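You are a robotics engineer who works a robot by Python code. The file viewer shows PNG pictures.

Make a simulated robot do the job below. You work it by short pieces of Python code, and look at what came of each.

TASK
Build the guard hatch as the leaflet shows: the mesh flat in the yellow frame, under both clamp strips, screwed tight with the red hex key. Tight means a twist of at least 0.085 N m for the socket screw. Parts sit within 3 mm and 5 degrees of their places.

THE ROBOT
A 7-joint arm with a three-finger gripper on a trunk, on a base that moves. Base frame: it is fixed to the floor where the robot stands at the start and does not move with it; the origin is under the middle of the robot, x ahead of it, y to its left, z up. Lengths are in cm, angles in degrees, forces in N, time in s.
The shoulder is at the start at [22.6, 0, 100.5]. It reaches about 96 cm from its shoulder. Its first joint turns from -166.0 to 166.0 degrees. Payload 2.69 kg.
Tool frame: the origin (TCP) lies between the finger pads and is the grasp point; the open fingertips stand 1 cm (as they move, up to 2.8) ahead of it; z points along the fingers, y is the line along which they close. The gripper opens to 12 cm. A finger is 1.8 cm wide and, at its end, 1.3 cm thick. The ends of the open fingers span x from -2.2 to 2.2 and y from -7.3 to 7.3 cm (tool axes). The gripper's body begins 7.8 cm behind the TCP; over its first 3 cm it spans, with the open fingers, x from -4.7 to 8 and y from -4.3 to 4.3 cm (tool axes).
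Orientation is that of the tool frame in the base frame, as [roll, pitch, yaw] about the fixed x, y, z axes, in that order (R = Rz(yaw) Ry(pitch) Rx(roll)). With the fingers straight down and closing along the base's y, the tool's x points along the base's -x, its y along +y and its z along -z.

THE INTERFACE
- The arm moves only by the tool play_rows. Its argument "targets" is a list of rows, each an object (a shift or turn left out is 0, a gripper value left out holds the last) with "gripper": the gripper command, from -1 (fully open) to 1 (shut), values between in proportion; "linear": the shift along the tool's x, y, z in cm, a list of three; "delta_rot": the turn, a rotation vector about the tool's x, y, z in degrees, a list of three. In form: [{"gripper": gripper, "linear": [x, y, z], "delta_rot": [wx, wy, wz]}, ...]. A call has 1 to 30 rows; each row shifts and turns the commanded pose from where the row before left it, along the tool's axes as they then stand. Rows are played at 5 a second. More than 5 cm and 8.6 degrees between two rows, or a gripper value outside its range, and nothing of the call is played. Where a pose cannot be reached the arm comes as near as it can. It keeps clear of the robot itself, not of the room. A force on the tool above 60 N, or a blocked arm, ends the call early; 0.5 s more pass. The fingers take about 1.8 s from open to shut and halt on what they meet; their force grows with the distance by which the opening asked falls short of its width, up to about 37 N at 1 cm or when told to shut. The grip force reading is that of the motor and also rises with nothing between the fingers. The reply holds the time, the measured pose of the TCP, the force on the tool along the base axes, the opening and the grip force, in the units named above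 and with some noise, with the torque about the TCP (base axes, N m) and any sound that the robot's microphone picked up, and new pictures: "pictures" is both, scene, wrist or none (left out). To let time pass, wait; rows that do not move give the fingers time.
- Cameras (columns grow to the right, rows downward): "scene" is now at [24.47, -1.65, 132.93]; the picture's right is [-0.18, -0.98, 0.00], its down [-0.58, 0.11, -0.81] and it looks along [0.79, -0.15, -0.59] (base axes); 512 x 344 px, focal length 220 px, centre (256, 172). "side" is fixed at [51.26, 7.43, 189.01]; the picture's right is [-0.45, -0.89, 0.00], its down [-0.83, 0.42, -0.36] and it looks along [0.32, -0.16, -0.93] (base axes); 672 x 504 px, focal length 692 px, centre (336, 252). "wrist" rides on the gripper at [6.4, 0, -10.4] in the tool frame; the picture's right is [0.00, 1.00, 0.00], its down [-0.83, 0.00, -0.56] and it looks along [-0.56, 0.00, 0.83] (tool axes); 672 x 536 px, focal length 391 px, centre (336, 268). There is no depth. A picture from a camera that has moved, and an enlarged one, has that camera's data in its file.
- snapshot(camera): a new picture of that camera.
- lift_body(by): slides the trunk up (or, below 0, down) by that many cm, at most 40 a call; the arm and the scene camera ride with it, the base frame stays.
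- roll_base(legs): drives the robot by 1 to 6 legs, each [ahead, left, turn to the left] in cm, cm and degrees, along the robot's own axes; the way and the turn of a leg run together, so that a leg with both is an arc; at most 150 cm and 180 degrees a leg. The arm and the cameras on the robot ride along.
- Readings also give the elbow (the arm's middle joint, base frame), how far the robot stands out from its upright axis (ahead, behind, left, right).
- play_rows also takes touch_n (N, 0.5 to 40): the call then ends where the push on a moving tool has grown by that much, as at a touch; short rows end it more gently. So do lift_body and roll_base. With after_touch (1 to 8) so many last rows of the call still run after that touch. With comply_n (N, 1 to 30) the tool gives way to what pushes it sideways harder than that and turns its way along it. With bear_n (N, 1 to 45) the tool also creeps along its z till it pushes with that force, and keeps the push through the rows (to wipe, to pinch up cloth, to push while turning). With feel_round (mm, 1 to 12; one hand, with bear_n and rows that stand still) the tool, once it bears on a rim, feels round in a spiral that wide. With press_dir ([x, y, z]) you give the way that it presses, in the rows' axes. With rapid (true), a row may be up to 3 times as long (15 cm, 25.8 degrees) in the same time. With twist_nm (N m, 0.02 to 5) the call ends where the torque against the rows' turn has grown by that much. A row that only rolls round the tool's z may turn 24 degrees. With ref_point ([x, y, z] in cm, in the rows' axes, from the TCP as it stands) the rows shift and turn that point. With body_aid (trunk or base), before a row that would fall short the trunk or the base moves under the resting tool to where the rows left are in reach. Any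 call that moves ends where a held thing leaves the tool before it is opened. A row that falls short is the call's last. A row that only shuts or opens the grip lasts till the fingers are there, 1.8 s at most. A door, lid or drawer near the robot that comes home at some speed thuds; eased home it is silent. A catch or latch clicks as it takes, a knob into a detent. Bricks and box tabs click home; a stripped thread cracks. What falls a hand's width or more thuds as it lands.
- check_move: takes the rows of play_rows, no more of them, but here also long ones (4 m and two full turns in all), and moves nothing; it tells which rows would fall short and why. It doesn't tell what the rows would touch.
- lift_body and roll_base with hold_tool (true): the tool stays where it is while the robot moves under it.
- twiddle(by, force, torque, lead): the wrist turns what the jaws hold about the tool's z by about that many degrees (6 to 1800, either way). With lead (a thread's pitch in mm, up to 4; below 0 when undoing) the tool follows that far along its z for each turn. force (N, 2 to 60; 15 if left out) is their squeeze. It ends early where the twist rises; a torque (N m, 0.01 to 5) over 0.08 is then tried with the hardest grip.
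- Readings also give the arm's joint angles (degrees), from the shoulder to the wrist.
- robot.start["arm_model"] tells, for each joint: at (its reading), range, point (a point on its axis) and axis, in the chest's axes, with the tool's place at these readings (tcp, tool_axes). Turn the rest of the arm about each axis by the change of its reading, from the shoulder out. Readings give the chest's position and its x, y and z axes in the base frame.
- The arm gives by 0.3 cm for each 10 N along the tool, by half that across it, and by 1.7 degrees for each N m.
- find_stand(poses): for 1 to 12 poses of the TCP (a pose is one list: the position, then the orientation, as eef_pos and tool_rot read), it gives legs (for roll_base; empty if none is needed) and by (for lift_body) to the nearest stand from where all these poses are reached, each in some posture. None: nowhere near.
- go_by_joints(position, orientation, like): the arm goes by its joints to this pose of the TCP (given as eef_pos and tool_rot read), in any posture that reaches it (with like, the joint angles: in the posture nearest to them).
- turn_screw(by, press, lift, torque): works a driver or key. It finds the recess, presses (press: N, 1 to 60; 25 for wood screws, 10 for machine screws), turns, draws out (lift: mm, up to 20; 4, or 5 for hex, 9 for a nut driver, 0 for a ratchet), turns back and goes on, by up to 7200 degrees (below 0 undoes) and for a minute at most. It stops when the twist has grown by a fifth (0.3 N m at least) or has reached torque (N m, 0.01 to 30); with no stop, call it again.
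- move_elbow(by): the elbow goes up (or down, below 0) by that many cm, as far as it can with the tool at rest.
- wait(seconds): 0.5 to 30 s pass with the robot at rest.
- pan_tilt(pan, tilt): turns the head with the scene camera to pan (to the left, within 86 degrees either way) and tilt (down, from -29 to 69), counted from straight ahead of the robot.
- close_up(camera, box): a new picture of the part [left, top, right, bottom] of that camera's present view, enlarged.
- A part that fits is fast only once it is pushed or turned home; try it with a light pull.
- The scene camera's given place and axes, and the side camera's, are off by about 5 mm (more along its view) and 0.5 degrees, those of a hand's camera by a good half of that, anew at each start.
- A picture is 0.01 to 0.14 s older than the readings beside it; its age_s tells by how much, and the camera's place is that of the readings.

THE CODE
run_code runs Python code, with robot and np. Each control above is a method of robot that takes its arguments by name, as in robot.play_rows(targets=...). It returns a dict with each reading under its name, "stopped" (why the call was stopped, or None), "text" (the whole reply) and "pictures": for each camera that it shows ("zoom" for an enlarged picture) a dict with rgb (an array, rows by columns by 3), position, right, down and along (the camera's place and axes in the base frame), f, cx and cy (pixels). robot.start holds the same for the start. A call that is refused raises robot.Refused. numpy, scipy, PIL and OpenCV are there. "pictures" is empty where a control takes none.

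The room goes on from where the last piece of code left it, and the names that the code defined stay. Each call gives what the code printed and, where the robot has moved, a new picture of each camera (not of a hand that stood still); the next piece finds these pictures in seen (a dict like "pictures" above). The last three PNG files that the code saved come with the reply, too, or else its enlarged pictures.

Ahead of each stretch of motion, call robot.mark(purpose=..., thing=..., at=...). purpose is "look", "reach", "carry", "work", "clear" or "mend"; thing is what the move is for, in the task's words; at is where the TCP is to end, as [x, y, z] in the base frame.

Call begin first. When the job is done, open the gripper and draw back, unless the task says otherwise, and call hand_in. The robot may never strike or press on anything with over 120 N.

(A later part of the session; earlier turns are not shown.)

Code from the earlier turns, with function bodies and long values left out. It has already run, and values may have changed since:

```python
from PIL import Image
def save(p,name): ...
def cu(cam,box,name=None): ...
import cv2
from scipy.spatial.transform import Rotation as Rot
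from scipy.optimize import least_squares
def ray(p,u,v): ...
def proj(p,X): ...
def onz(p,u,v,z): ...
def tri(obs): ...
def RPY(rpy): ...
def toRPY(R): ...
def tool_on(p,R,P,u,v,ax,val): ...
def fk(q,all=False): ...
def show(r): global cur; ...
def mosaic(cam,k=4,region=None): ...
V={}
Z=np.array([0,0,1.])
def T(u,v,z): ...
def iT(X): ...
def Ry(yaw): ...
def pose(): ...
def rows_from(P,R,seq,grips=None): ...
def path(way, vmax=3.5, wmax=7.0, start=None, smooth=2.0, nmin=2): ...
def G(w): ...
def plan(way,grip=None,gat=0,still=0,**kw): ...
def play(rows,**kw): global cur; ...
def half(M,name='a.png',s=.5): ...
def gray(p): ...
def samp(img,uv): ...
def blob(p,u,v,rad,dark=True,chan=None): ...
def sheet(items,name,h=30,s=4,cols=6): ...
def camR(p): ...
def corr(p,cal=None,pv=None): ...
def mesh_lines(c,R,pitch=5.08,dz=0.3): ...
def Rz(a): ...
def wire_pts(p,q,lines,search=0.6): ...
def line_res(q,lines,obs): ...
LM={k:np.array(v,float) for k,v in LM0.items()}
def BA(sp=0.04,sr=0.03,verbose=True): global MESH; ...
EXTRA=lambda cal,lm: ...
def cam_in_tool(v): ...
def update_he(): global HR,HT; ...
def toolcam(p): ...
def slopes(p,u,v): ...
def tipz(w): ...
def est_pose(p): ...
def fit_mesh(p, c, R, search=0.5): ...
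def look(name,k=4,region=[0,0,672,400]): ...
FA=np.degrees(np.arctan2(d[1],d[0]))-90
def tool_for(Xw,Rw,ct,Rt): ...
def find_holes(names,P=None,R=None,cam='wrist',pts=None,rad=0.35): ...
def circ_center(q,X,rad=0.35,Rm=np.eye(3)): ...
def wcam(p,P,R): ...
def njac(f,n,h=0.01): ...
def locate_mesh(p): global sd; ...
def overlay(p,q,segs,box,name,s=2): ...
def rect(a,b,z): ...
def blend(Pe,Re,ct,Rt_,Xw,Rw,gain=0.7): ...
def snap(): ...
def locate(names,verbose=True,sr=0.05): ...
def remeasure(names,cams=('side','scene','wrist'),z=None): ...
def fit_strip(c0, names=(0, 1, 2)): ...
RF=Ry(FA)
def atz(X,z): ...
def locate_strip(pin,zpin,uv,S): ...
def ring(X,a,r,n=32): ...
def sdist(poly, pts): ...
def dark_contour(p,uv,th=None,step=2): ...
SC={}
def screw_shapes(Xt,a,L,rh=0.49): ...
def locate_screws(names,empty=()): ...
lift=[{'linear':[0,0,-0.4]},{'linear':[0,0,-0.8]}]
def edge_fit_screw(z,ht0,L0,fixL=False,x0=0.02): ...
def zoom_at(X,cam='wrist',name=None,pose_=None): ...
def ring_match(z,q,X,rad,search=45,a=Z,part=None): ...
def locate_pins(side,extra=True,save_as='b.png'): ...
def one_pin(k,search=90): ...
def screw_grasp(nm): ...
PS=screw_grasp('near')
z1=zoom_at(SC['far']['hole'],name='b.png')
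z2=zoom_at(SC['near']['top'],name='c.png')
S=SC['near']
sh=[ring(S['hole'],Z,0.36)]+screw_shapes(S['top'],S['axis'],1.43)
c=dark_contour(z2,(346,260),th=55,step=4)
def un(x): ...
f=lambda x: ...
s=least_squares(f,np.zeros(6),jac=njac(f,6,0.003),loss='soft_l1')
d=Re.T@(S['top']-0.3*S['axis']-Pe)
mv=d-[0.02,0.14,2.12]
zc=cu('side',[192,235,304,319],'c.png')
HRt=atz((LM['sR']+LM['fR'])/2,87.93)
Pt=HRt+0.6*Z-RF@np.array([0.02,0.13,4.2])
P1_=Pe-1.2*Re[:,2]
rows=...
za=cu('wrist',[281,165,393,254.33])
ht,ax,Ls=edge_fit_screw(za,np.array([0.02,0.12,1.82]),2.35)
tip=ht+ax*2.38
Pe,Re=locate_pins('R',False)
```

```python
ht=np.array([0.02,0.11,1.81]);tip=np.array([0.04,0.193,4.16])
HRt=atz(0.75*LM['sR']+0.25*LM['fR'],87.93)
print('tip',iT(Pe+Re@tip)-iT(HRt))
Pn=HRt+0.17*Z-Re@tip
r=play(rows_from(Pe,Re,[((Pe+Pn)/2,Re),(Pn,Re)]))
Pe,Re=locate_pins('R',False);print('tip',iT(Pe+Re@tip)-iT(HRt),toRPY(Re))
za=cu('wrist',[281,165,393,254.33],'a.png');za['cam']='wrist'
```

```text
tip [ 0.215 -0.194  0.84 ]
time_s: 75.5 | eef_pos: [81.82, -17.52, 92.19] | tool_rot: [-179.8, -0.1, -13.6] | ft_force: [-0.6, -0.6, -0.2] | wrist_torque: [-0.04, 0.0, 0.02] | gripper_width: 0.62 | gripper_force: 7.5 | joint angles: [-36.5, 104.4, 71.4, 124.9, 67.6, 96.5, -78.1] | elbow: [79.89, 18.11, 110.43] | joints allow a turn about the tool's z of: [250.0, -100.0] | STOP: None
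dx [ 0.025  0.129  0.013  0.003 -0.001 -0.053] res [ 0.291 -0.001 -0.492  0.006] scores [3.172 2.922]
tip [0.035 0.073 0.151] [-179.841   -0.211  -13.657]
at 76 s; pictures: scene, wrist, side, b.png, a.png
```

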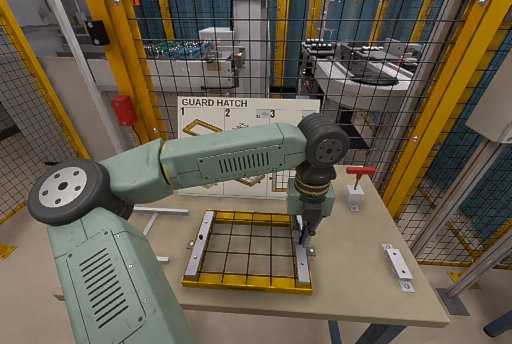

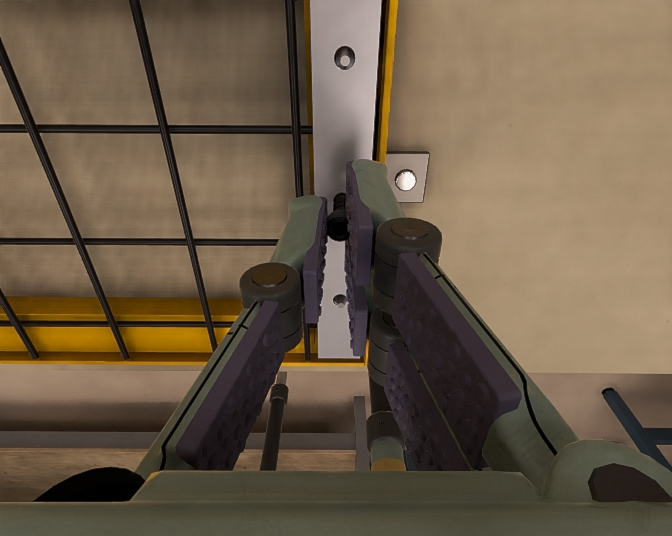

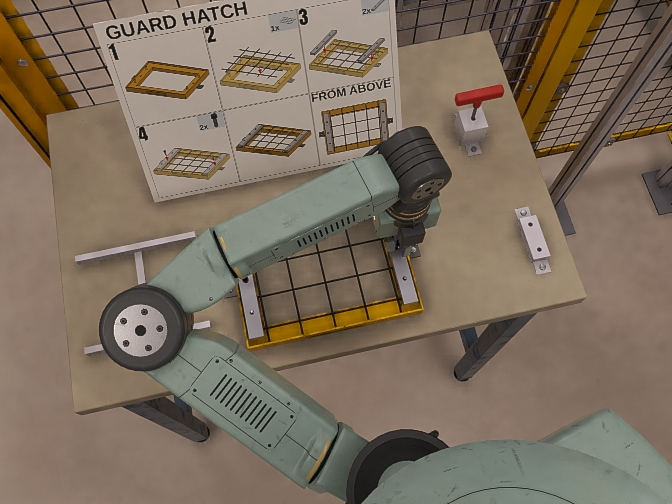

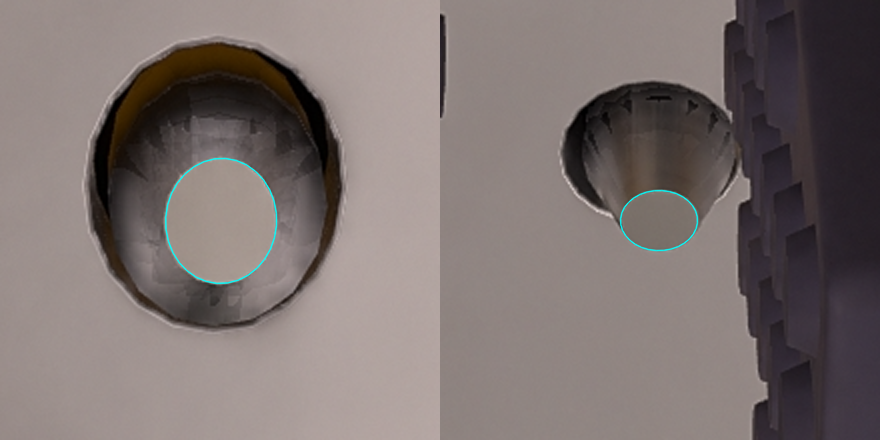

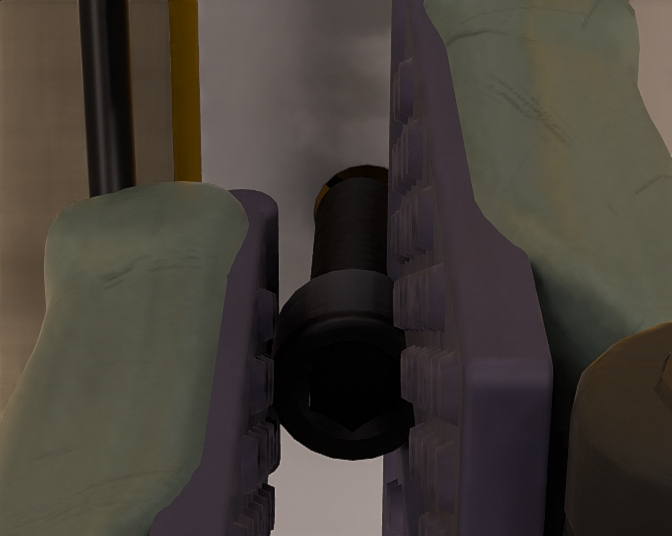

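```python
rows=[{'linear':[-0.025,0.05,0.08]},{'linear':[0,0,0.22]}]+[{'linear':[-0.006,0.014,0.25]}]*4+[{'linear':[0,0.004,0.1]}]*4
r=play(rows,touch_n=3)
Pe,Re=locate_pins('R',False);print('tip',iT(Pe+Re@tip)-iT(atz(LM['fR'],87.93)),toRPY(Re),'thread axis in tool',Re.T@(atz(LM['fR'],88.7)-Pe))
za=cu('wrist',[281,165,393,254.33],'a.png');za['cam']='wrist'
```

```text
time_s: 77.8 | eef_pos: [81.76, -17.56, 90.87] | tool_rot: [-179.8, -0.1, -13.6] | ft_force: [0.4, 0.0, -0.5] | wrist_torque: [0.04, 0.0, 0.02] | gripper_width: 0.62 | gripper_force: 7.0 | joint angles: [-36.5, 103.6, 73.1, 125.9, 69.2, 95.3, -78.5] | elbow: [79.78, 18.12, 109.97] | joints allow a turn about the tool's z of: [250.0, -100.0] | stopped in row 9: the force on the tool changed by as much as was asked; the commanded pose now lies on the row's line, as far along as the tool got | STOP: stopped in row 9: the force on the tool changed by as much as was asked; the commanded pose now lies on the row's line, as far along as the tool got
dx [ 0.108  0.032 -0.048  0.    -0.003 -0.054] res [ 0.277 -0.009 -0.448 -0.037] scores [3.06  2.895]
tip [ 0.039 -0.038 -1.261] [-179.965   -0.046  -13.693] thread axis in tool [0.003 0.154 2.129]
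at 78 s; pictures: scene, wrist, side, b.png, a.png
```

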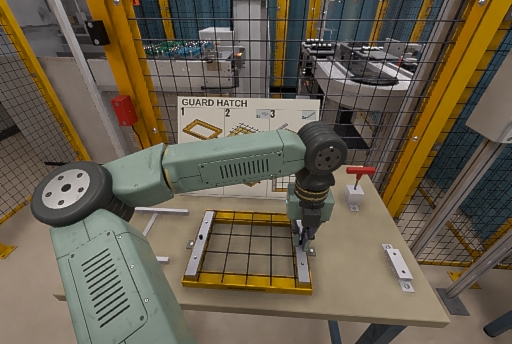

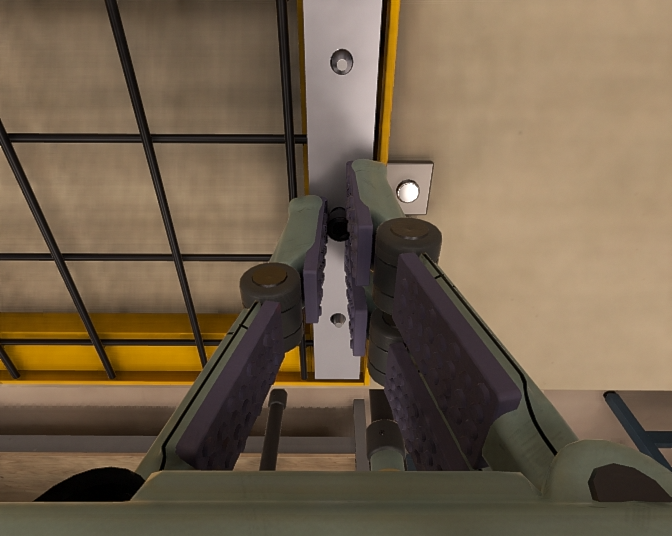

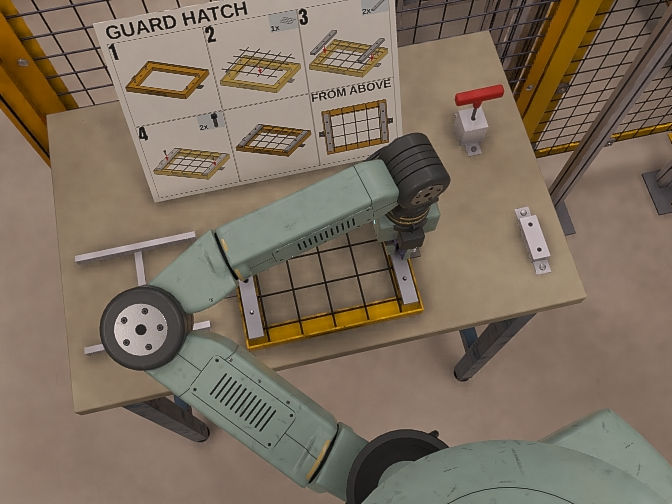

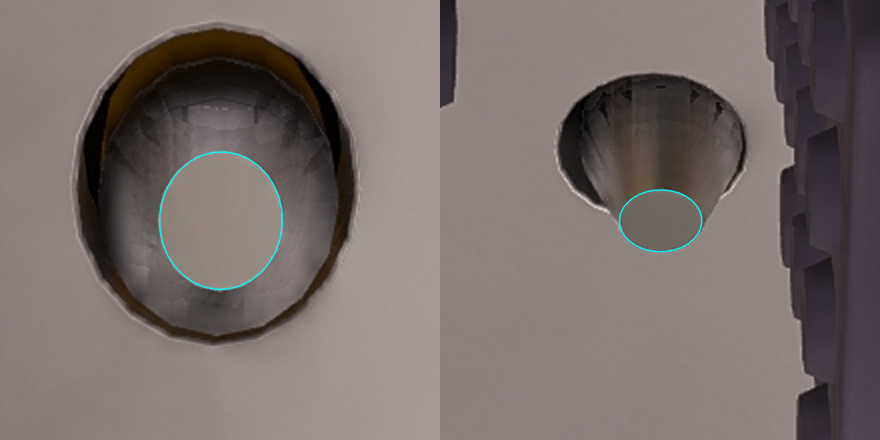

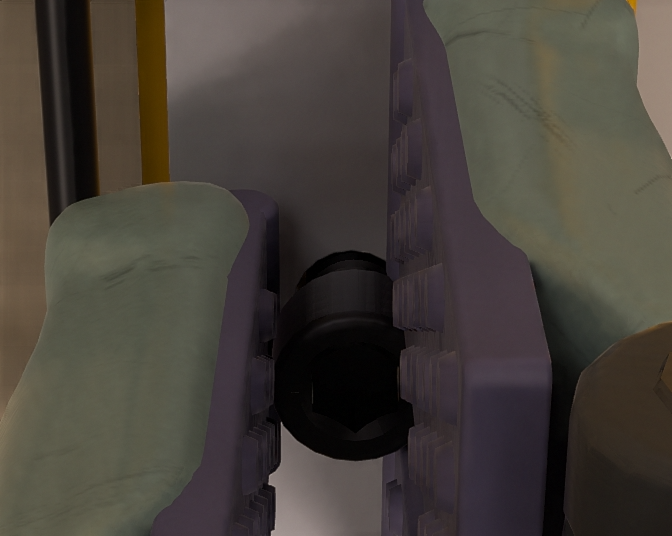

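```python
robot.mark(purpose='work',thing='socket screw',at=[float(x) for x in Pe])
rows=[{'delta_rot':[0,0,a]} for a in (8,16,22,22,22,22,22,22,22,16,8)]
r=play(rows,ref_point=[0.005,0.14,2.1],bear_n=3,twist_nm=0.15)
z,uv,s=one_pin('pNR');o,d=ray(toolcam(z),*uv);print(uv,s,d[:2]/d[2])
za=cu('wrist',[281,165,393,254.33],'a.png')
if not r['stopped']:
    r=play([{'linear':[0,0,-0.1]},{'linear':[0,0,-0.11]},{},{},{}])
    z,uv,s=one_pin('pNR');o,d=ray(toolcam(z),*uv);print(uv,s,d[:2]/d[2])
zk2=cu('side',[425,75,537,159],'b.png');zk2['cam']='side'
sk2=cu('scene',[315,160,400.33,217.33],'c.png');sk2['cam']='scene'
```

```text
time_s: 80.5 | eef_pos: [81.51, -17.79, 90.75] | tool_rot: [179.9, 0.4, 144.4] | ft_force: [3.0, 0.1, 3.5] | wrist_torque: [-0.02, -0.06, -0.01] | gripper_width: 0.62 | gripper_force: 7.0 | joint angles: [-28.5, 84.3, 63.0, 126.2, 78.5, 114.9, 117.2] | elbow: [82.64, 14.88, 98.18] | joints allow a turn about the tool's z of: [50.0, -300.0] | STOP: None
[318.782 287.436] 3.2514320065681956 [-0.14  -0.134]
time_s: 81.6 | eef_pos: [81.53, -17.8, 90.75] | tool_rot: [-180.0, -0.1, 143.8] | ft_force: [0.7, 0.4, -6.8] | mean force: [0.42, 0.24, -5.65] | wrist_torque: [-0.03, 0.01, 0.01] | gripper_width: 0.62 | gripper_force: 7.0 | joint angles: [-29.9, 87.5, 64.9, 125.8, 76.7, 111.7, 118.4] | elbow: [82.49, 15.29, 100.12] | joints allow a turn about the tool's z of: [50.0, -300.0] | STOP: None
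[331.035 289.267] 3.2220423522423207 [-0.14  -0.136]
at 82 s; pictures: scene, wrist, side, a.png, b.png, c.png
```

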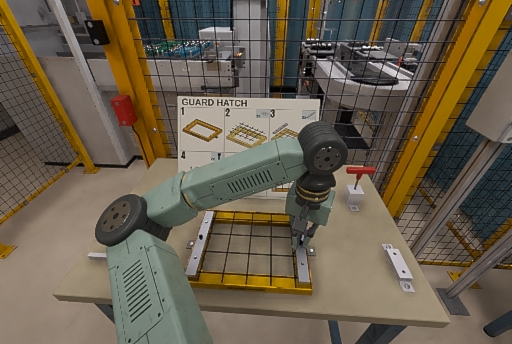

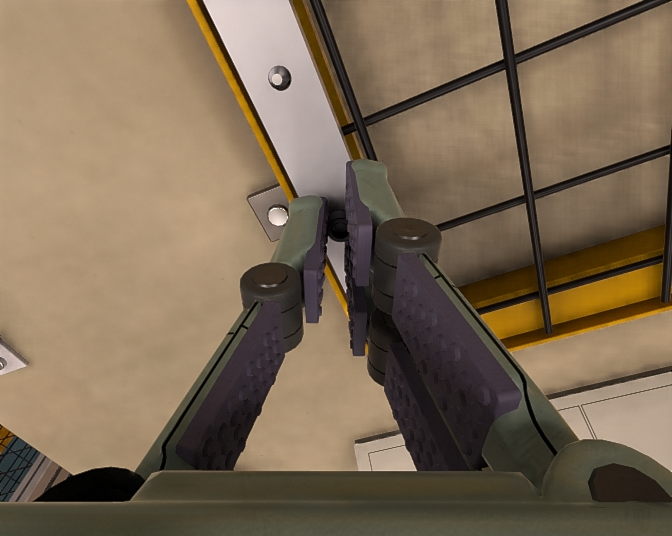

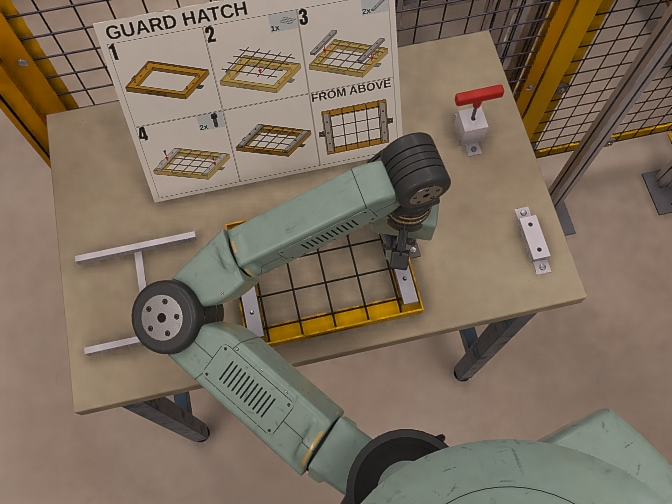

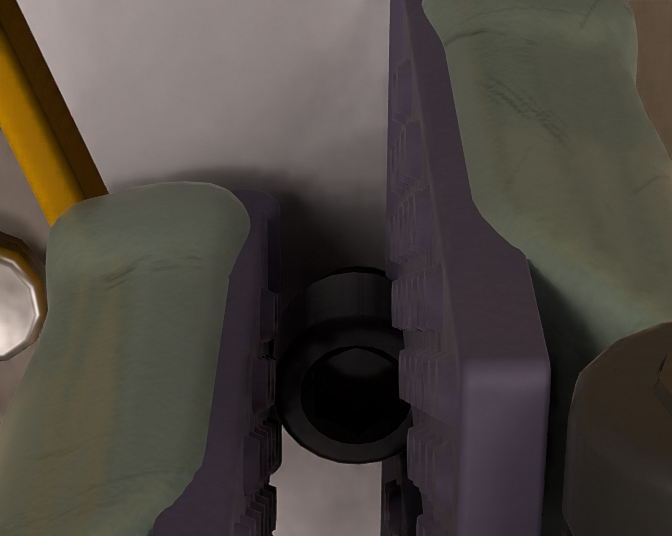

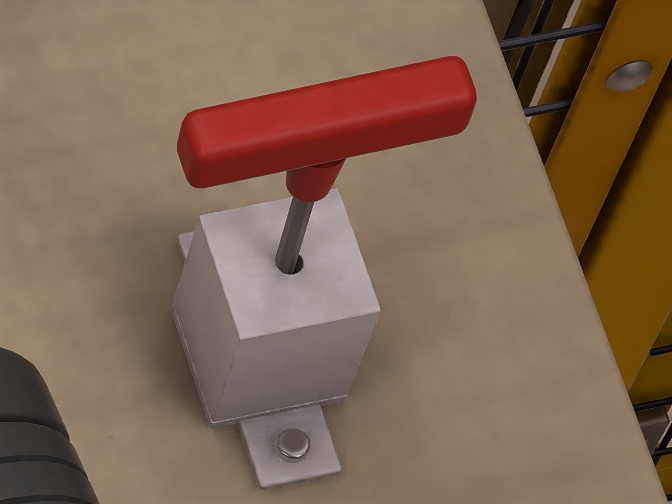

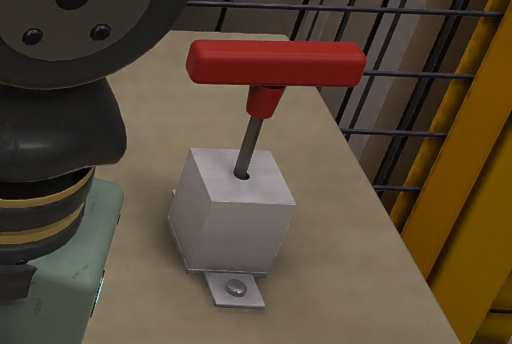

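```python
def red_contour(p,uv,step=3):
    im=cv2.resize(np.asarray(p['rgb']).astype(np.float32),None,fx=2,fy=2,interpolation=cv2.INTER_LINEAR)
    m=((im[...,0]-im[...,1]>38)&(im[...,0]>1.7*im[...,1])).astype(np.uint8)
    m=cv2.morphologyEx(m,cv2.MORPH_CLOSE,np.ones((7,7),np.uint8))
    cs,_=cv2.findContours(m,cv2.RETR_EXTERNAL,cv2.CHAIN_APPROX_NONE)
    c=max(cs,key=lambda c:cv2.pointPolygonTest(c,(float(uv[0]*2),float(uv[1]*2)),True))
    return (c[::step,0]+0.5)/2
def crop(p,box):
    q=dict(p);q['rgb']=np.asarray(p['rgb'])[box[1]:box[3],box[0]:box[2]];q.pop('g',None);q['cx']=p['cx']-box[0];q['cy']=p['cy']-box[1];return q
w1k=crop(V['w1'],[980,1130,1420,1760])
ii=np.arange(120)+.5;ph=np.arccos(1-2*ii/120);th=np.pi*(1+5**.5)*ii;SPH=np.stack([np.cos(th)*np.sin(ph),np.sin(th)*np.sin(ph),np.cos(ph)],1)
SG=np.array([[a,b,c] for a in(-1,1) for b in(-1,1) for c in(-1,1)])
def key_shapes(C,R,dm):
    a,b,c,rr,r1,r2,hc=dm
    box=(SG[:,None]*np.array([a-rr,b-rr,c-rr])+rr*SPH[None]).reshape(-1,3)
    cone=np.vstack([ring(np.array([0,0,c-0.05]),Z,r1),ring(np.array([0,0,c+hc]),Z,r2)])
    return [C+box@R.T,C+cone@R.T]
KH,e=tri([(corr(zk2),289.5,264.5),(corr(sk2),242,175),(corr(V['w1']),950+262,800+611)]);print('block hole',KH,e)
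C0,e=tri([(corr(zk2),327,122),(corr(sk2),276,63),(corr(V['w1']),950+248,800+845)]);print('handle',C0,e)
views=[zk2,sk2,w1k];data=[(corr(p),red_contour(p,proj(corr(p),C0))) for p in views]
dm0=np.array([3.8,0.85,0.85,0.3,0.75,0.5,1.6]);RK0=Ry(256)
shaft_obs=[(corr(zk2),(286.5,262)),(corr(sk2),(241.5,173)),(corr(V['w1']),(950+265.5,800+612))]
def un(x): return C0+x[:3],RK0@Rot.from_rotvec(x[3:6],degrees=True).as_matrix(),dm0+x[6:]
def f(x):
    C,R,dm=un(x);sh=key_shapes(C,R,dm)
    res=[np.min([sdist(proj(q,s),c) for s in sh],0)+0.25 for q,c in data]
    res+=[3*line_res(q,{'s':(C,R[:,2])},[('s',np.array(uv))]) for q,uv in shaft_obs]
    return np.concatenate(res+[x[6:]])
s=least_squares(f,np.zeros(13),jac=njac(f,13,0.005),loss='cauchy')
KC,KR,KD=un(s.x);print(KC,toRPY(KR),KR[:,2],KD,np.median(np.abs(s.fun)),s.fun[-16:-13]/3)
print('axis at block top',KC+KR[:,2]*(KH[2]-KC[2])/KR[2,2]-KH,'at 85.4',KC+KR[:,2]*(85.4-KC[2])/KR[2,2]-KH)
def hull3(q,P): 
    i=cv2.convexHull(proj(q,P).astype(np.float32),returnPoints=False)[:,0];return P[np.r_[i,i[0]]]
ims=[]
for p in views:
    q=corr(p);sh=[hull3(q,s_) for s_ in key_shapes(KC,KR,KD)]+[[KC,KC+7*KR[:,2]]]
    u,v=proj(q,KC+2.5*KR[:,2]).astype(int);H,W=p['rgb'].shape[:2];x0=min(max(u-200,0),W-400);y0=min(max(v-170,0),H-340)
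    ims.append(overlay(p,q,sh,[x0,y0,x0+400,y0+340],None,1))
Image.fromarray(np.hstack(ims)).save('a.png')
print(cur['trunk travel left (down, up)'],cur['chest position'])
```

```text
block hole [ 95.38  -39.068  90.052] [0.031 0.019 0.018]
handle [ 95.631 -38.926  96.699] [0.032 0.032 0.017]
[ 95.635 -38.861  96.718] [ 178.778   -1.357 -103.667] [-0.026 -0.018 -0.999] [3.791 0.795 0.896 0.398 0.788 0.581 1.919] 0.20672337204507812 [0.166 0.258 0.185]
axis at block top [0.08  0.087 0.   ] at 85.4 [-0.043  0.003 -4.652]
[-58.1, 3.2] [39.95, 0.16, 100.26]
at 82 s; pictures: a.png
```

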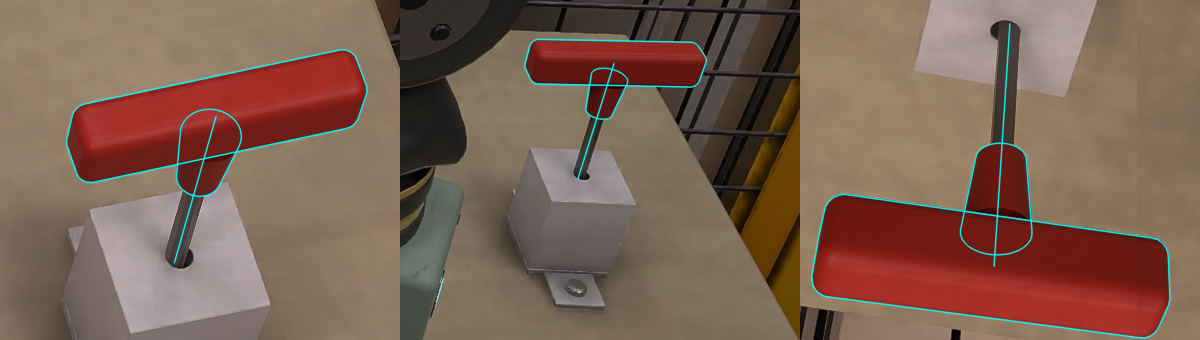

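```python
Pe,Re=est_pose(snap())
robot.mark(purpose='clear',thing='socket screw',at=[float(x) for x in Pe+2*Z])
r=play([{'gripper':G(3.4)},{'linear':[0,0,-0.5]},{'linear':[0,0,-0.7]},{'linear':[0,0,-0.9]}])
Pe,Re=est_pose(snap())
PK=KC-0.6*KR[:,2]
robot.mark(purpose='reach',thing='red hex key',at=[float(x) for x in PK])
rows=plan([(atz(Pe+0.15*(PK-Pe),98),Ry(165)),(atz(PK+0.25*(Pe-PK),103.3),Ry(240)),(PK-5.5*KR[:,2],KR),(PK-3.8*KR[:,2],KR)],start=(Pe,Re),vmax=3.0,wmax=7.5)
print(len(rows),robot.check_move(targets=rows)['text'])
r=play(rows)
Pe,Re=est_pose(snap());print(Re.T@(KC-Pe),Rot.from_matrix(Re.T@KR).as_rotvec(degrees=True))
za=cu('wrist',[168,50,504,318]);za['cam']='wrist';q=corr(za)
overlay(za,q,[hull3(q,s_) for s_ in key_shapes(KC,KR,KD)],[0,0,672,536],'a.png',1)
zL=zoom_at(atz(LM['fL'],88.5),'side','b.png');zR=zoom_at(atz(LM['fR'],88.5),'side','c.png')
```

```text
time_s: 83.8 | eef_pos: [81.48, -17.83, 92.96] | tool_rot: [-180.0, -0.1, 144.0] | ft_force: [1.0, 0.4, -0.4] | wrist_torque: [0.01, 0.0, -0.03] | gripper_width: 3.48 | gripper_force: 0.1 | joint angles: [-31.5, 94.3, 65.2, 124.3, 71.7, 107.7, 119.7] | elbow: [81.8, 16.21, 104.63] | joints allow a turn about the tool's z of: [50.0, -300.0] | STOP: None
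18 every row is in reach
time_s: 87.8 | eef_pos: [95.86, -38.87, 101.28] | tool_rot: [178.7, -1.1, -103.6] | ft_force: [0.7, 0.3, -0.2] | wrist_torque: [-0.01, 0.01, -0.02] | gripper_width: 3.48 | gripper_force: 0.0 | joint angles: [5.9, 115.5, 89.4, 62.5, 65.6, 101.7, 32.6] | elbow: [81.88, -6.31, 115.79] | joints allow a turn about the tool's z of: [140.0, -200.0] | STOP: None
[0.145 0.06  4.421] [-0.011  0.261  0.109]
at 88 s; pictures: scene, wrist, side, a.png, b.png, c.png
```

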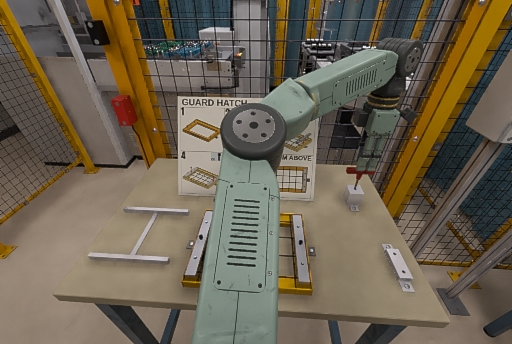

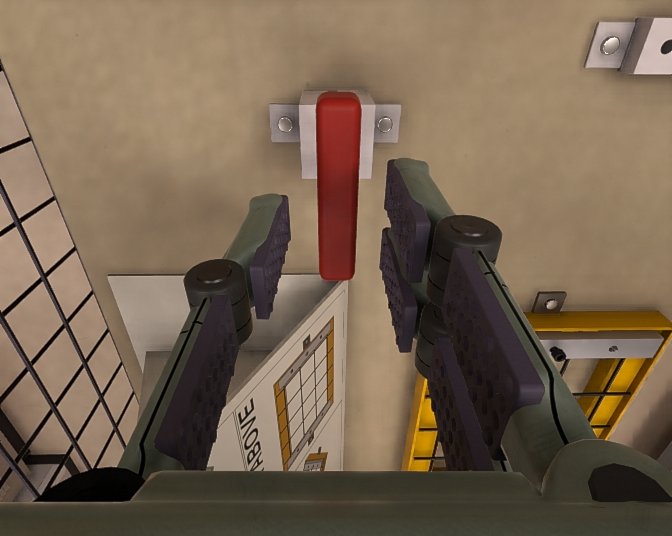

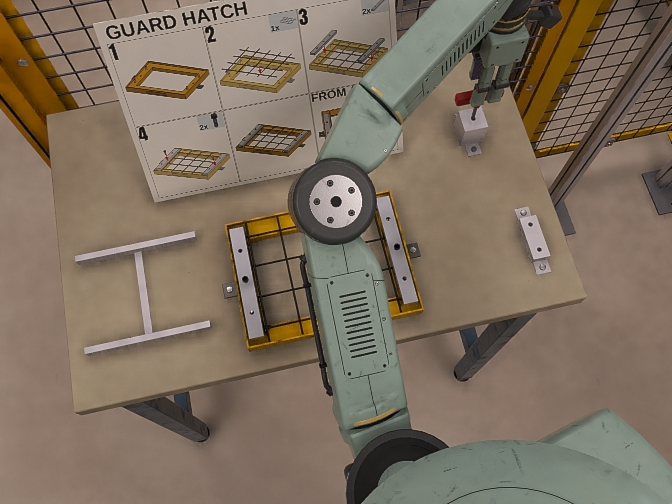

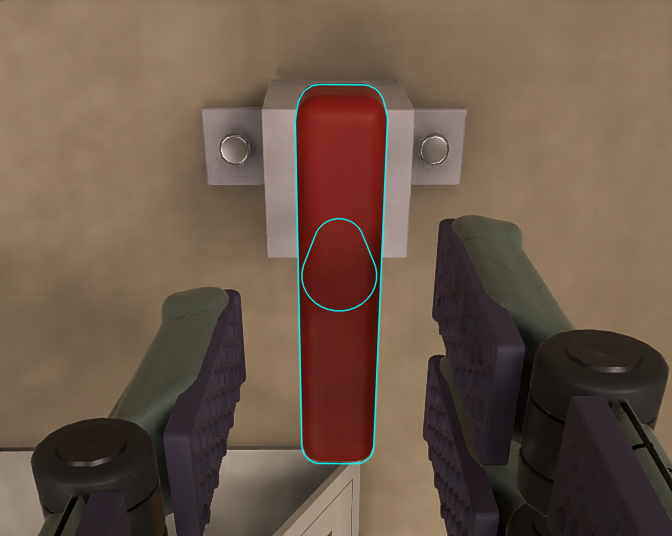

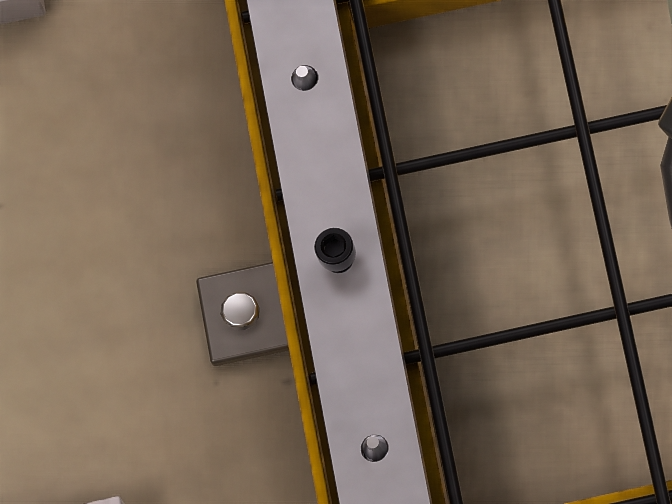

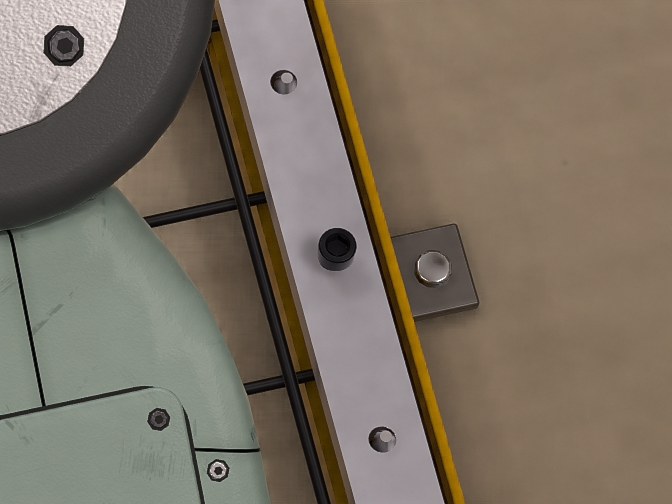

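```python
def fit_head(k,z0,cams=('side','scene'),name=None):
    X=atz(LM[k],z0);zs_=[zoom_at(X,c) for c in cams]
    data=[(corr(p),dark_contour(p,proj(corr(p),X),th=80,step=1)) for p in zs_]
    def shp(x):
        Xt=X+x[:3];a=Xt-LM[k];a/=np.linalg.norm(a)
        return screw_shapes(Xt,a,max(Xt[2]-87.93,0.61),rh=0.485)+[ring(atz(LM[k],87.93)+[x[3],x[4],0],Z,0.35)]
    f=lambda x:np.concatenate([np.min([sdist(proj(q,s),c) for s in shp(x)],0)+0.25 for q,c in data]+[x/[.1,.1,1,.03,.03]])
    s=least_squares(f,np.zeros(5),jac=njac(f,5,0.003),loss='cauchy');print(k,'head top',X+s.x[:3],'off',s.x[:2],np.median(np.abs(s.fun)))
    if name:
        ims=[]
        for p in zs_:
            u,v=proj(corr(p),X).astype(int);ims.append(overlay(p,corr(p),shp(s.x)[:1],[u-50,v-50,u+50,v+50],None,4))
        Image.fromarray(np.hstack(ims)).save(name)
    return X+s.x[:3]
HD={k:fit_head(k,88.95,name=n) for k,n in (('fL','b.png'),('fR','c.png'))}
def fit_handle(C,R,sr=0.1):
    z=cu('wrist',[168,50,504,318]) if C[2]>3 else cu('wrist',[168,85,504,353]);z['cam']='wrist';q=toolcam(z)
    c=red_contour(z,proj(q,C))
    def un(x): return C+x[:3],R@Rot.from_rotvec(x[3:],degrees=True).as_matrix()
    f=lambda x:np.concatenate([x/[.3,.3,.3,sr,sr,1],(sdist(proj(q,key_shapes(*un(x),KD)[0]),c)+0.25)/2])
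    s=least_squares(f,np.zeros(6),jac=njac(f,6,0.005),loss='soft_l1');C2,R2=un(s.x)
    print('handle in tool',C2,Rot.from_matrix(R2).as_rotvec(degrees=True),np.median(np.abs(s.fun))*2)
    overlay(z,q,[hull3(q,key_shapes(C2,R2,KD)[0])],[0,0,672,536],'a.png',1)
    return C2,R2
C,R=fit_handle(Re.T@(KC-Pe),Re.T@KR)
mv=C-[0,0,0.6];rv=0.7*Rot.from_matrix(Re.T@KR).as_rotvec(degrees=True)
assert np.abs(mv[:2]).max()<0.4 and 3.4<mv[2]<4.2
rows=[{'linear':[float(x) for x in mv*w],'delta_rot':[float(x) for x in rv*w]} for w in (0.2,0.35,0.3,0.15)]
r=play(rows+[{'gripper':1.0}])
kc_t,kR_t=fit_handle(np.array([0,0,0.6]),np.eye(3))
Pe,Re=est_pose(snap());PKgrip,RKgrip=Pe.copy(),Re.copy();print(Pe,toRPY(Re))
```

```text
fL head top [87.266  5.486 88.964] off [ 0.012 -0.003] 0.30141034183700127
fR head top [ 81.64  -17.635  88.972] off [ 0.01  -0.016] 0.23257876266197952
handle in tool [0.137 0.057 4.536] [0.    0.217 0.093] 0.24347470338375676
time_s: 90.1 | eef_pos: [95.8, -38.99, 97.26] | tool_rot: [178.9, -1.8, -103.7] | ft_force: [0.1, 0.2, 0.3] | wrist_torque: [-0.03, 0.01, 0.0] | gripper_width: 1.56 | gripper_force: 37.1 | joint angles: [3.9, 112.8, 90.2, 67.7, 66.8, 97.5, 30.5] | elbow: [83.01, -5.53, 114.51] | joints allow a turn about the tool's z of: [140.0, -200.0] | STOP: None
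handle in tool [-0.05  -0.006  0.716] [-0.008 -2.075  0.057] 1.2509165031112792
[ 95.72  -38.923  97.275] [ 178.868   -1.62  -103.661]
at 90 s; pictures: scene, wrist, side, b.png, c.png, a.png
```

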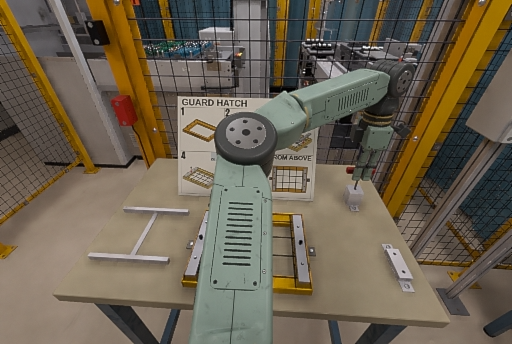

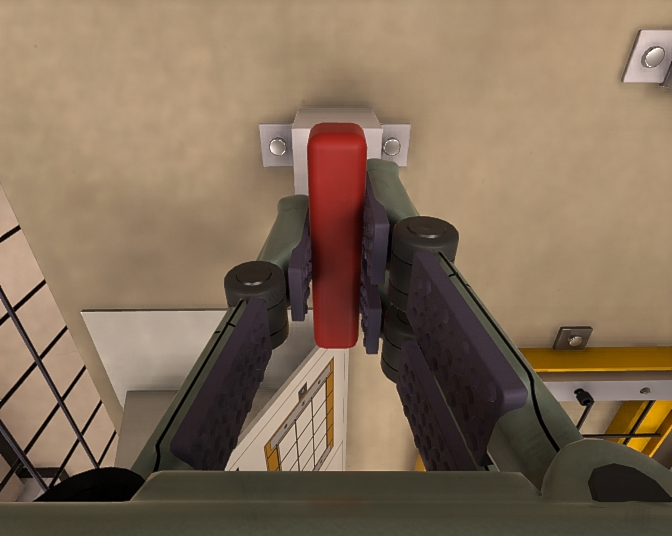

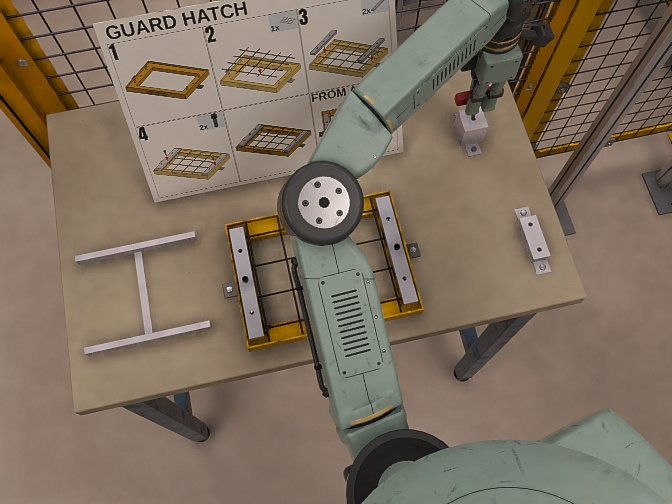

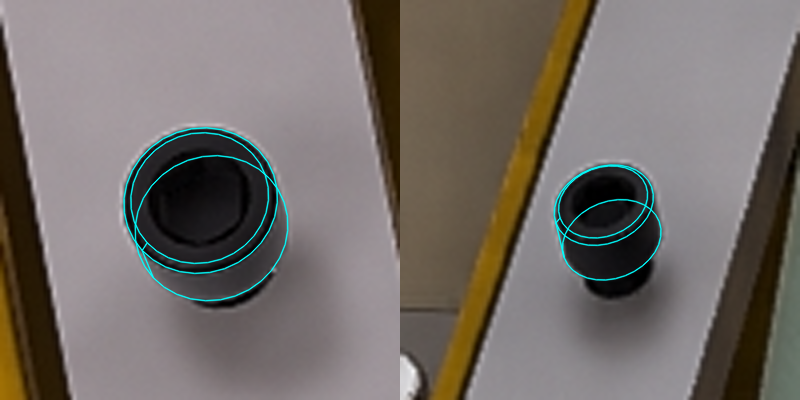

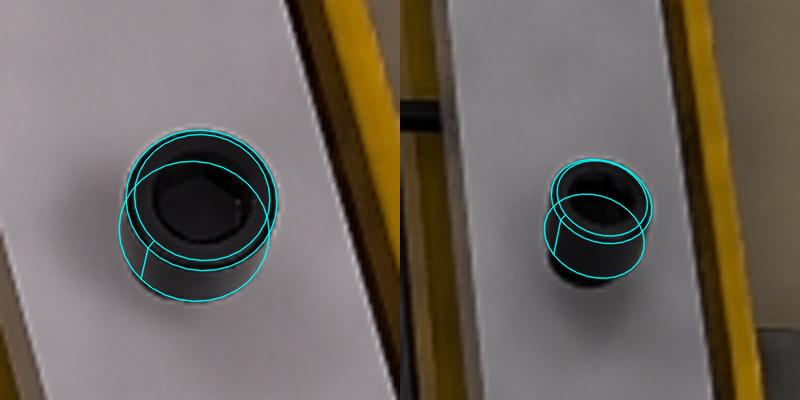

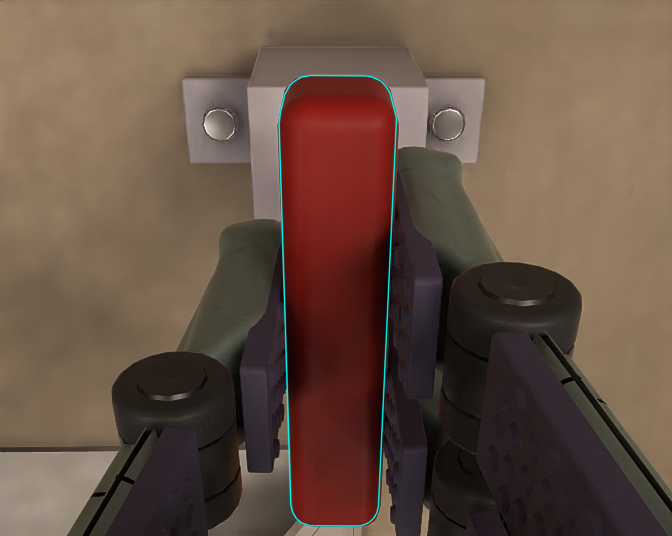

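```python
RKf=Ry(FA-90)
Pt=atz(HD['fR'],101.8)
robot.mark(purpose='carry',thing='red hex key',at=[float(x) for x in Pt])
up=[{'linear':[0,0,-d]} for d in (0.5,1.1,1.5,1.5,1.2)]
P1_=Pe-5.8*Re[:,2]
rows=up+plan([(atz(P1_+0.04*(Pt-P1_),104.0),Re),(atz(Pt+0.1*(P1_-Pt),103.6),RKf),(Pt,RKf)],start=(P1_,Re),vmax=3.0)
print(len(rows),robot.check_move(targets=rows)['text'])
r=play(rows)
Pe,Re=est_pose(snap());print(Pe,toRPY(Re))
za=zoom_at(atz(HD['fR'],92),'side','a.png');zb=zoom_at(atz(HD['fR'],92),'scene','b.png')
```

```text
16 every row is in reach
time_s: 93.7 | eef_pos: [81.35, -17.77, 101.78] | tool_rot: [-179.9, -0.1, -103.6] | ft_force: [-0.1, 0.8, -0.4] | wrist_torque: [0.0, 0.02, 0.0] | gripper_width: 1.56 | gripper_force: 36.7 | joint angles: [-37.2, 114.7, 63.2, 116.1, 55.6, 100.6, 15.8] | elbow: [76.97, 17.09, 116.7] | joints allow a turn about the tool's z of: [160.0, -190.0] | STOP: None
[ 81.38  -17.733 101.9  ] [-179.982   -0.02  -103.762]
at 94 s; pictures: scene, wrist, side, a.png, b.png
```

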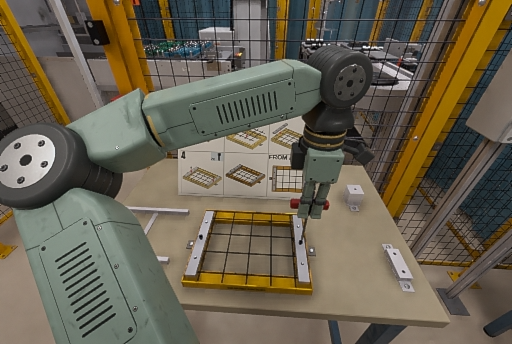

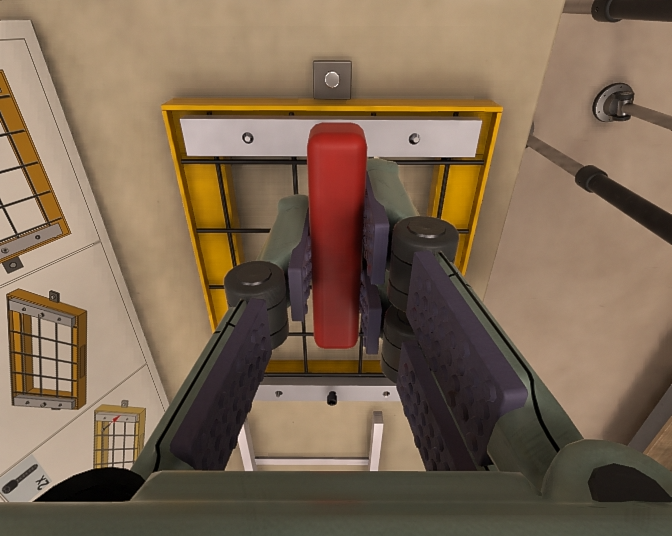

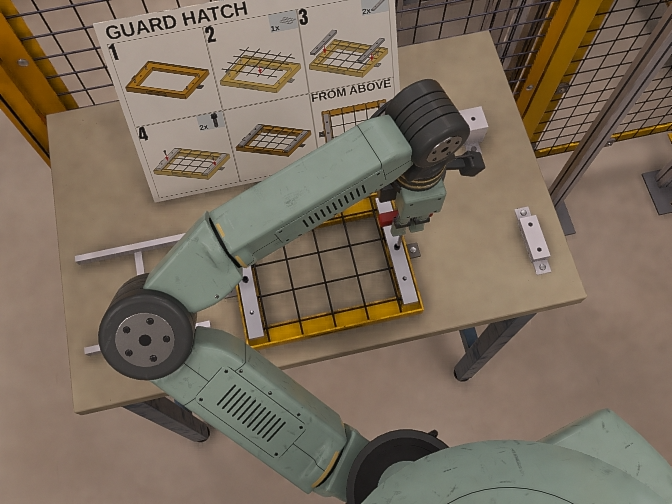

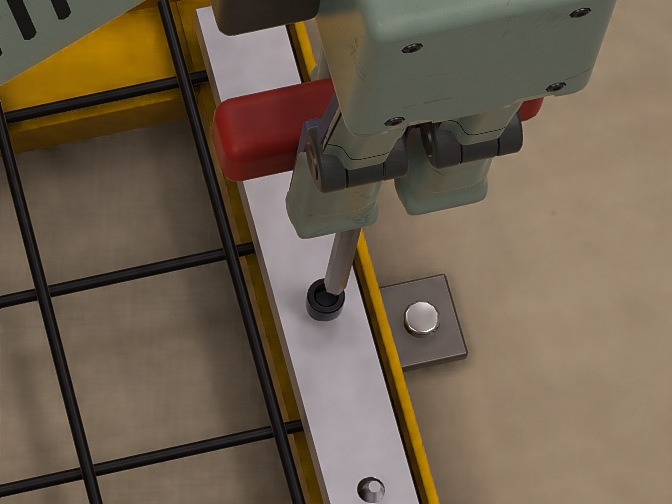

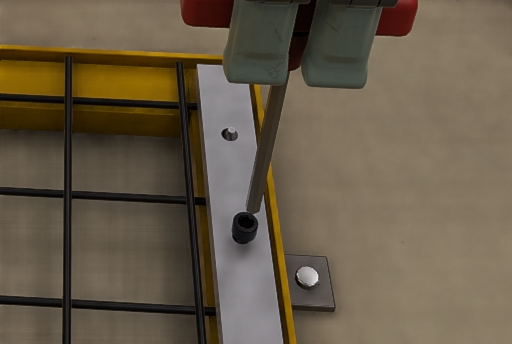

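```python
def locate_lm(keys,save_as=None,search=45,minscore=2.2):
    Pe,Re=est_pose(snap());ob=[]
    for k in keys:
        z=zoom_at(LM[k]);uv,s=ring_match(z,corr(z),LM[k],0.15,search=search)
        if s>minscore: ob.append((k,z,uv,0.15,s))
    def un(x): return Pe+x[:3],Rot.from_rotvec(x[3:],degrees=True).as_matrix()@Re
    f=lambda x:np.concatenate([x/[.12,.12,.12,.07,.07,.07]]+[proj(wcam(z,*un(x)),LM[k])-uv for k,z,uv,_,_ in ob])
    s=least_squares(f,np.zeros(6),jac=njac(f,6),loss='soft_l1',f_scale=2);P,RR=un(s.x)
    print('dx',s.x,'res',s.fun[6:],'scores',[(o[0],round(float(o[4]),2)) for o in ob])
    if save_as:
        ims=[]
        for k,z,uv,rad,_ in ob:
            u,v=np.clip(uv.astype(int),70,[600,465]);ims.append(overlay(z,wcam(z,P,RR),[ring(LM[k],Z,rad)],[u-70,v-70,u+70,v+70],None,2))
        Image.fromarray(np.hstack(ims)).save(save_as)
    return P,RR
Pe,Re=locate_lm(['pFR','pNR'],'b.png',search=25)
def hexprism(P,R,t,a0=0,ln=5):
    an=np.radians(a0+60*np.arange(7));h=0.2887*np.stack([np.cos(an),np.sin(an),0*an],1)
    lo=P+(t+h)@R.T;hi=P+(t*(1-ln/t[2])+h)@R.T
    return [lo]+[[lo[i],hi[i]] for i in range(6)]
X,e=tri([(corr(za),335,285.5),(corr(zb),252.5,209)]);print(X,e,'tip in tool',Re.T@(X-Pe),'vs head',iT(X)-iT(HD['fR']))
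ktip=Re.T@(X-Pe)
def show_tip(Pe,Re,name='a.png',a0=0,pics=None):
    X=Pe+Re@ktip;rows_=[]
    pics=pics or [zoom_at(X,c) for c in ('side','scene')]
    for segs in ([],hexprism(Pe,Re,ktip,a0)):
        ims=[]
        for p in pics:
            u,v=proj(corr(p),X).astype(int);p2=dict(p);p2['rgb']=(255*(np.asarray(p['rgb'])/255.)**0.65).astype(np.uint8)
            ims.append(overlay(p2,corr(p),segs,[u-50,v-45,u+50,v+40],None,6))
        rows_.append(np.hstack(ims))
    Image.fromarray(np.vstack(rows_)).save(name)
show_tip(Pe,Re)
```

```text
dx [-0.025  0.066 -0.019  0.002 -0.009  0.043] res [ 0.066  0.495 -0.039 -0.468] scores [('pFR', 3.46), ('pNR', 3.22)]
[ 81.476 -17.71   89.961] [0.004 0.004] tip in tool [ 0.01  -0.123 11.92 ] vs head [-0.142 -0.111  0.989]
at 94 s; pictures: b.png, a.png
```

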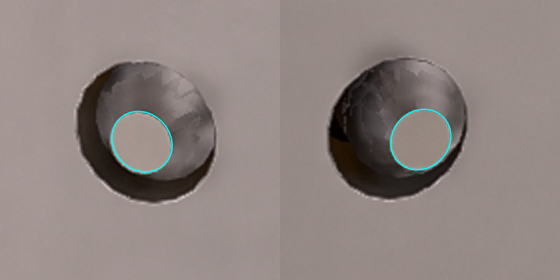

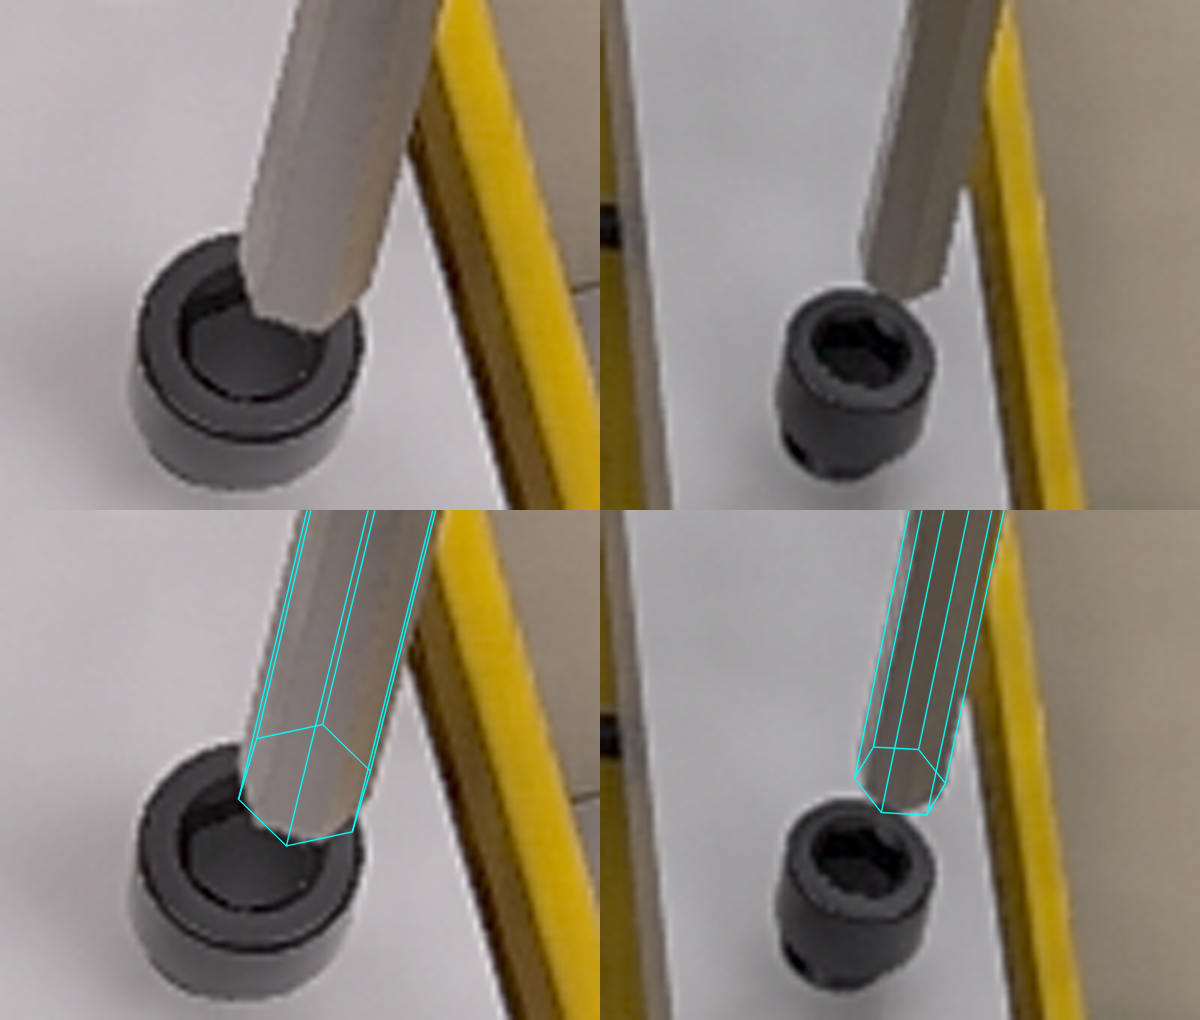

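```python
Pn=HD['fR']+0.55*Z-Re@ktip
r=play(rows_from(Pe,Re,[((Pe+Pn)/2,Re),(Pn,Re)]))
Pe,Re=locate_lm(['pFR','pNR'],search=25);print(iT(Pe+Re@ktip)-iT(HD['fR']),toRPY(Re))
show_tip(Pe,Re,a0=30)
```

```text
time_s: 94.4 | eef_pos: [81.67, -17.58, 101.41] | tool_rot: [180.0, -0.1, -103.6] | ft_force: [0.2, -0.3, -0.1] | wrist_torque: [-0.01, -0.03, -0.01] | gripper_width: 1.56 | gripper_force: 37.3 | joint angles: [-37.4, 114.2, 63.8, 116.2, 56.2, 100.4, 16.3] | elbow: [77.22, 17.21, 116.59] | joints allow a turn about the tool's z of: [160.0, -190.0] | STOP: None
dx [-0.046  0.018 -0.03   0.004  0.015 -0.043] res [ 0.068 -0.473 -0.035  0.466] scores [('pFR', 3.46), ('pNR', 3.27)]
[0.152 0.153 0.483] [ 179.911   -0.06  -103.732]
at 94 s; pictures: scene, wrist, side, a.png
```

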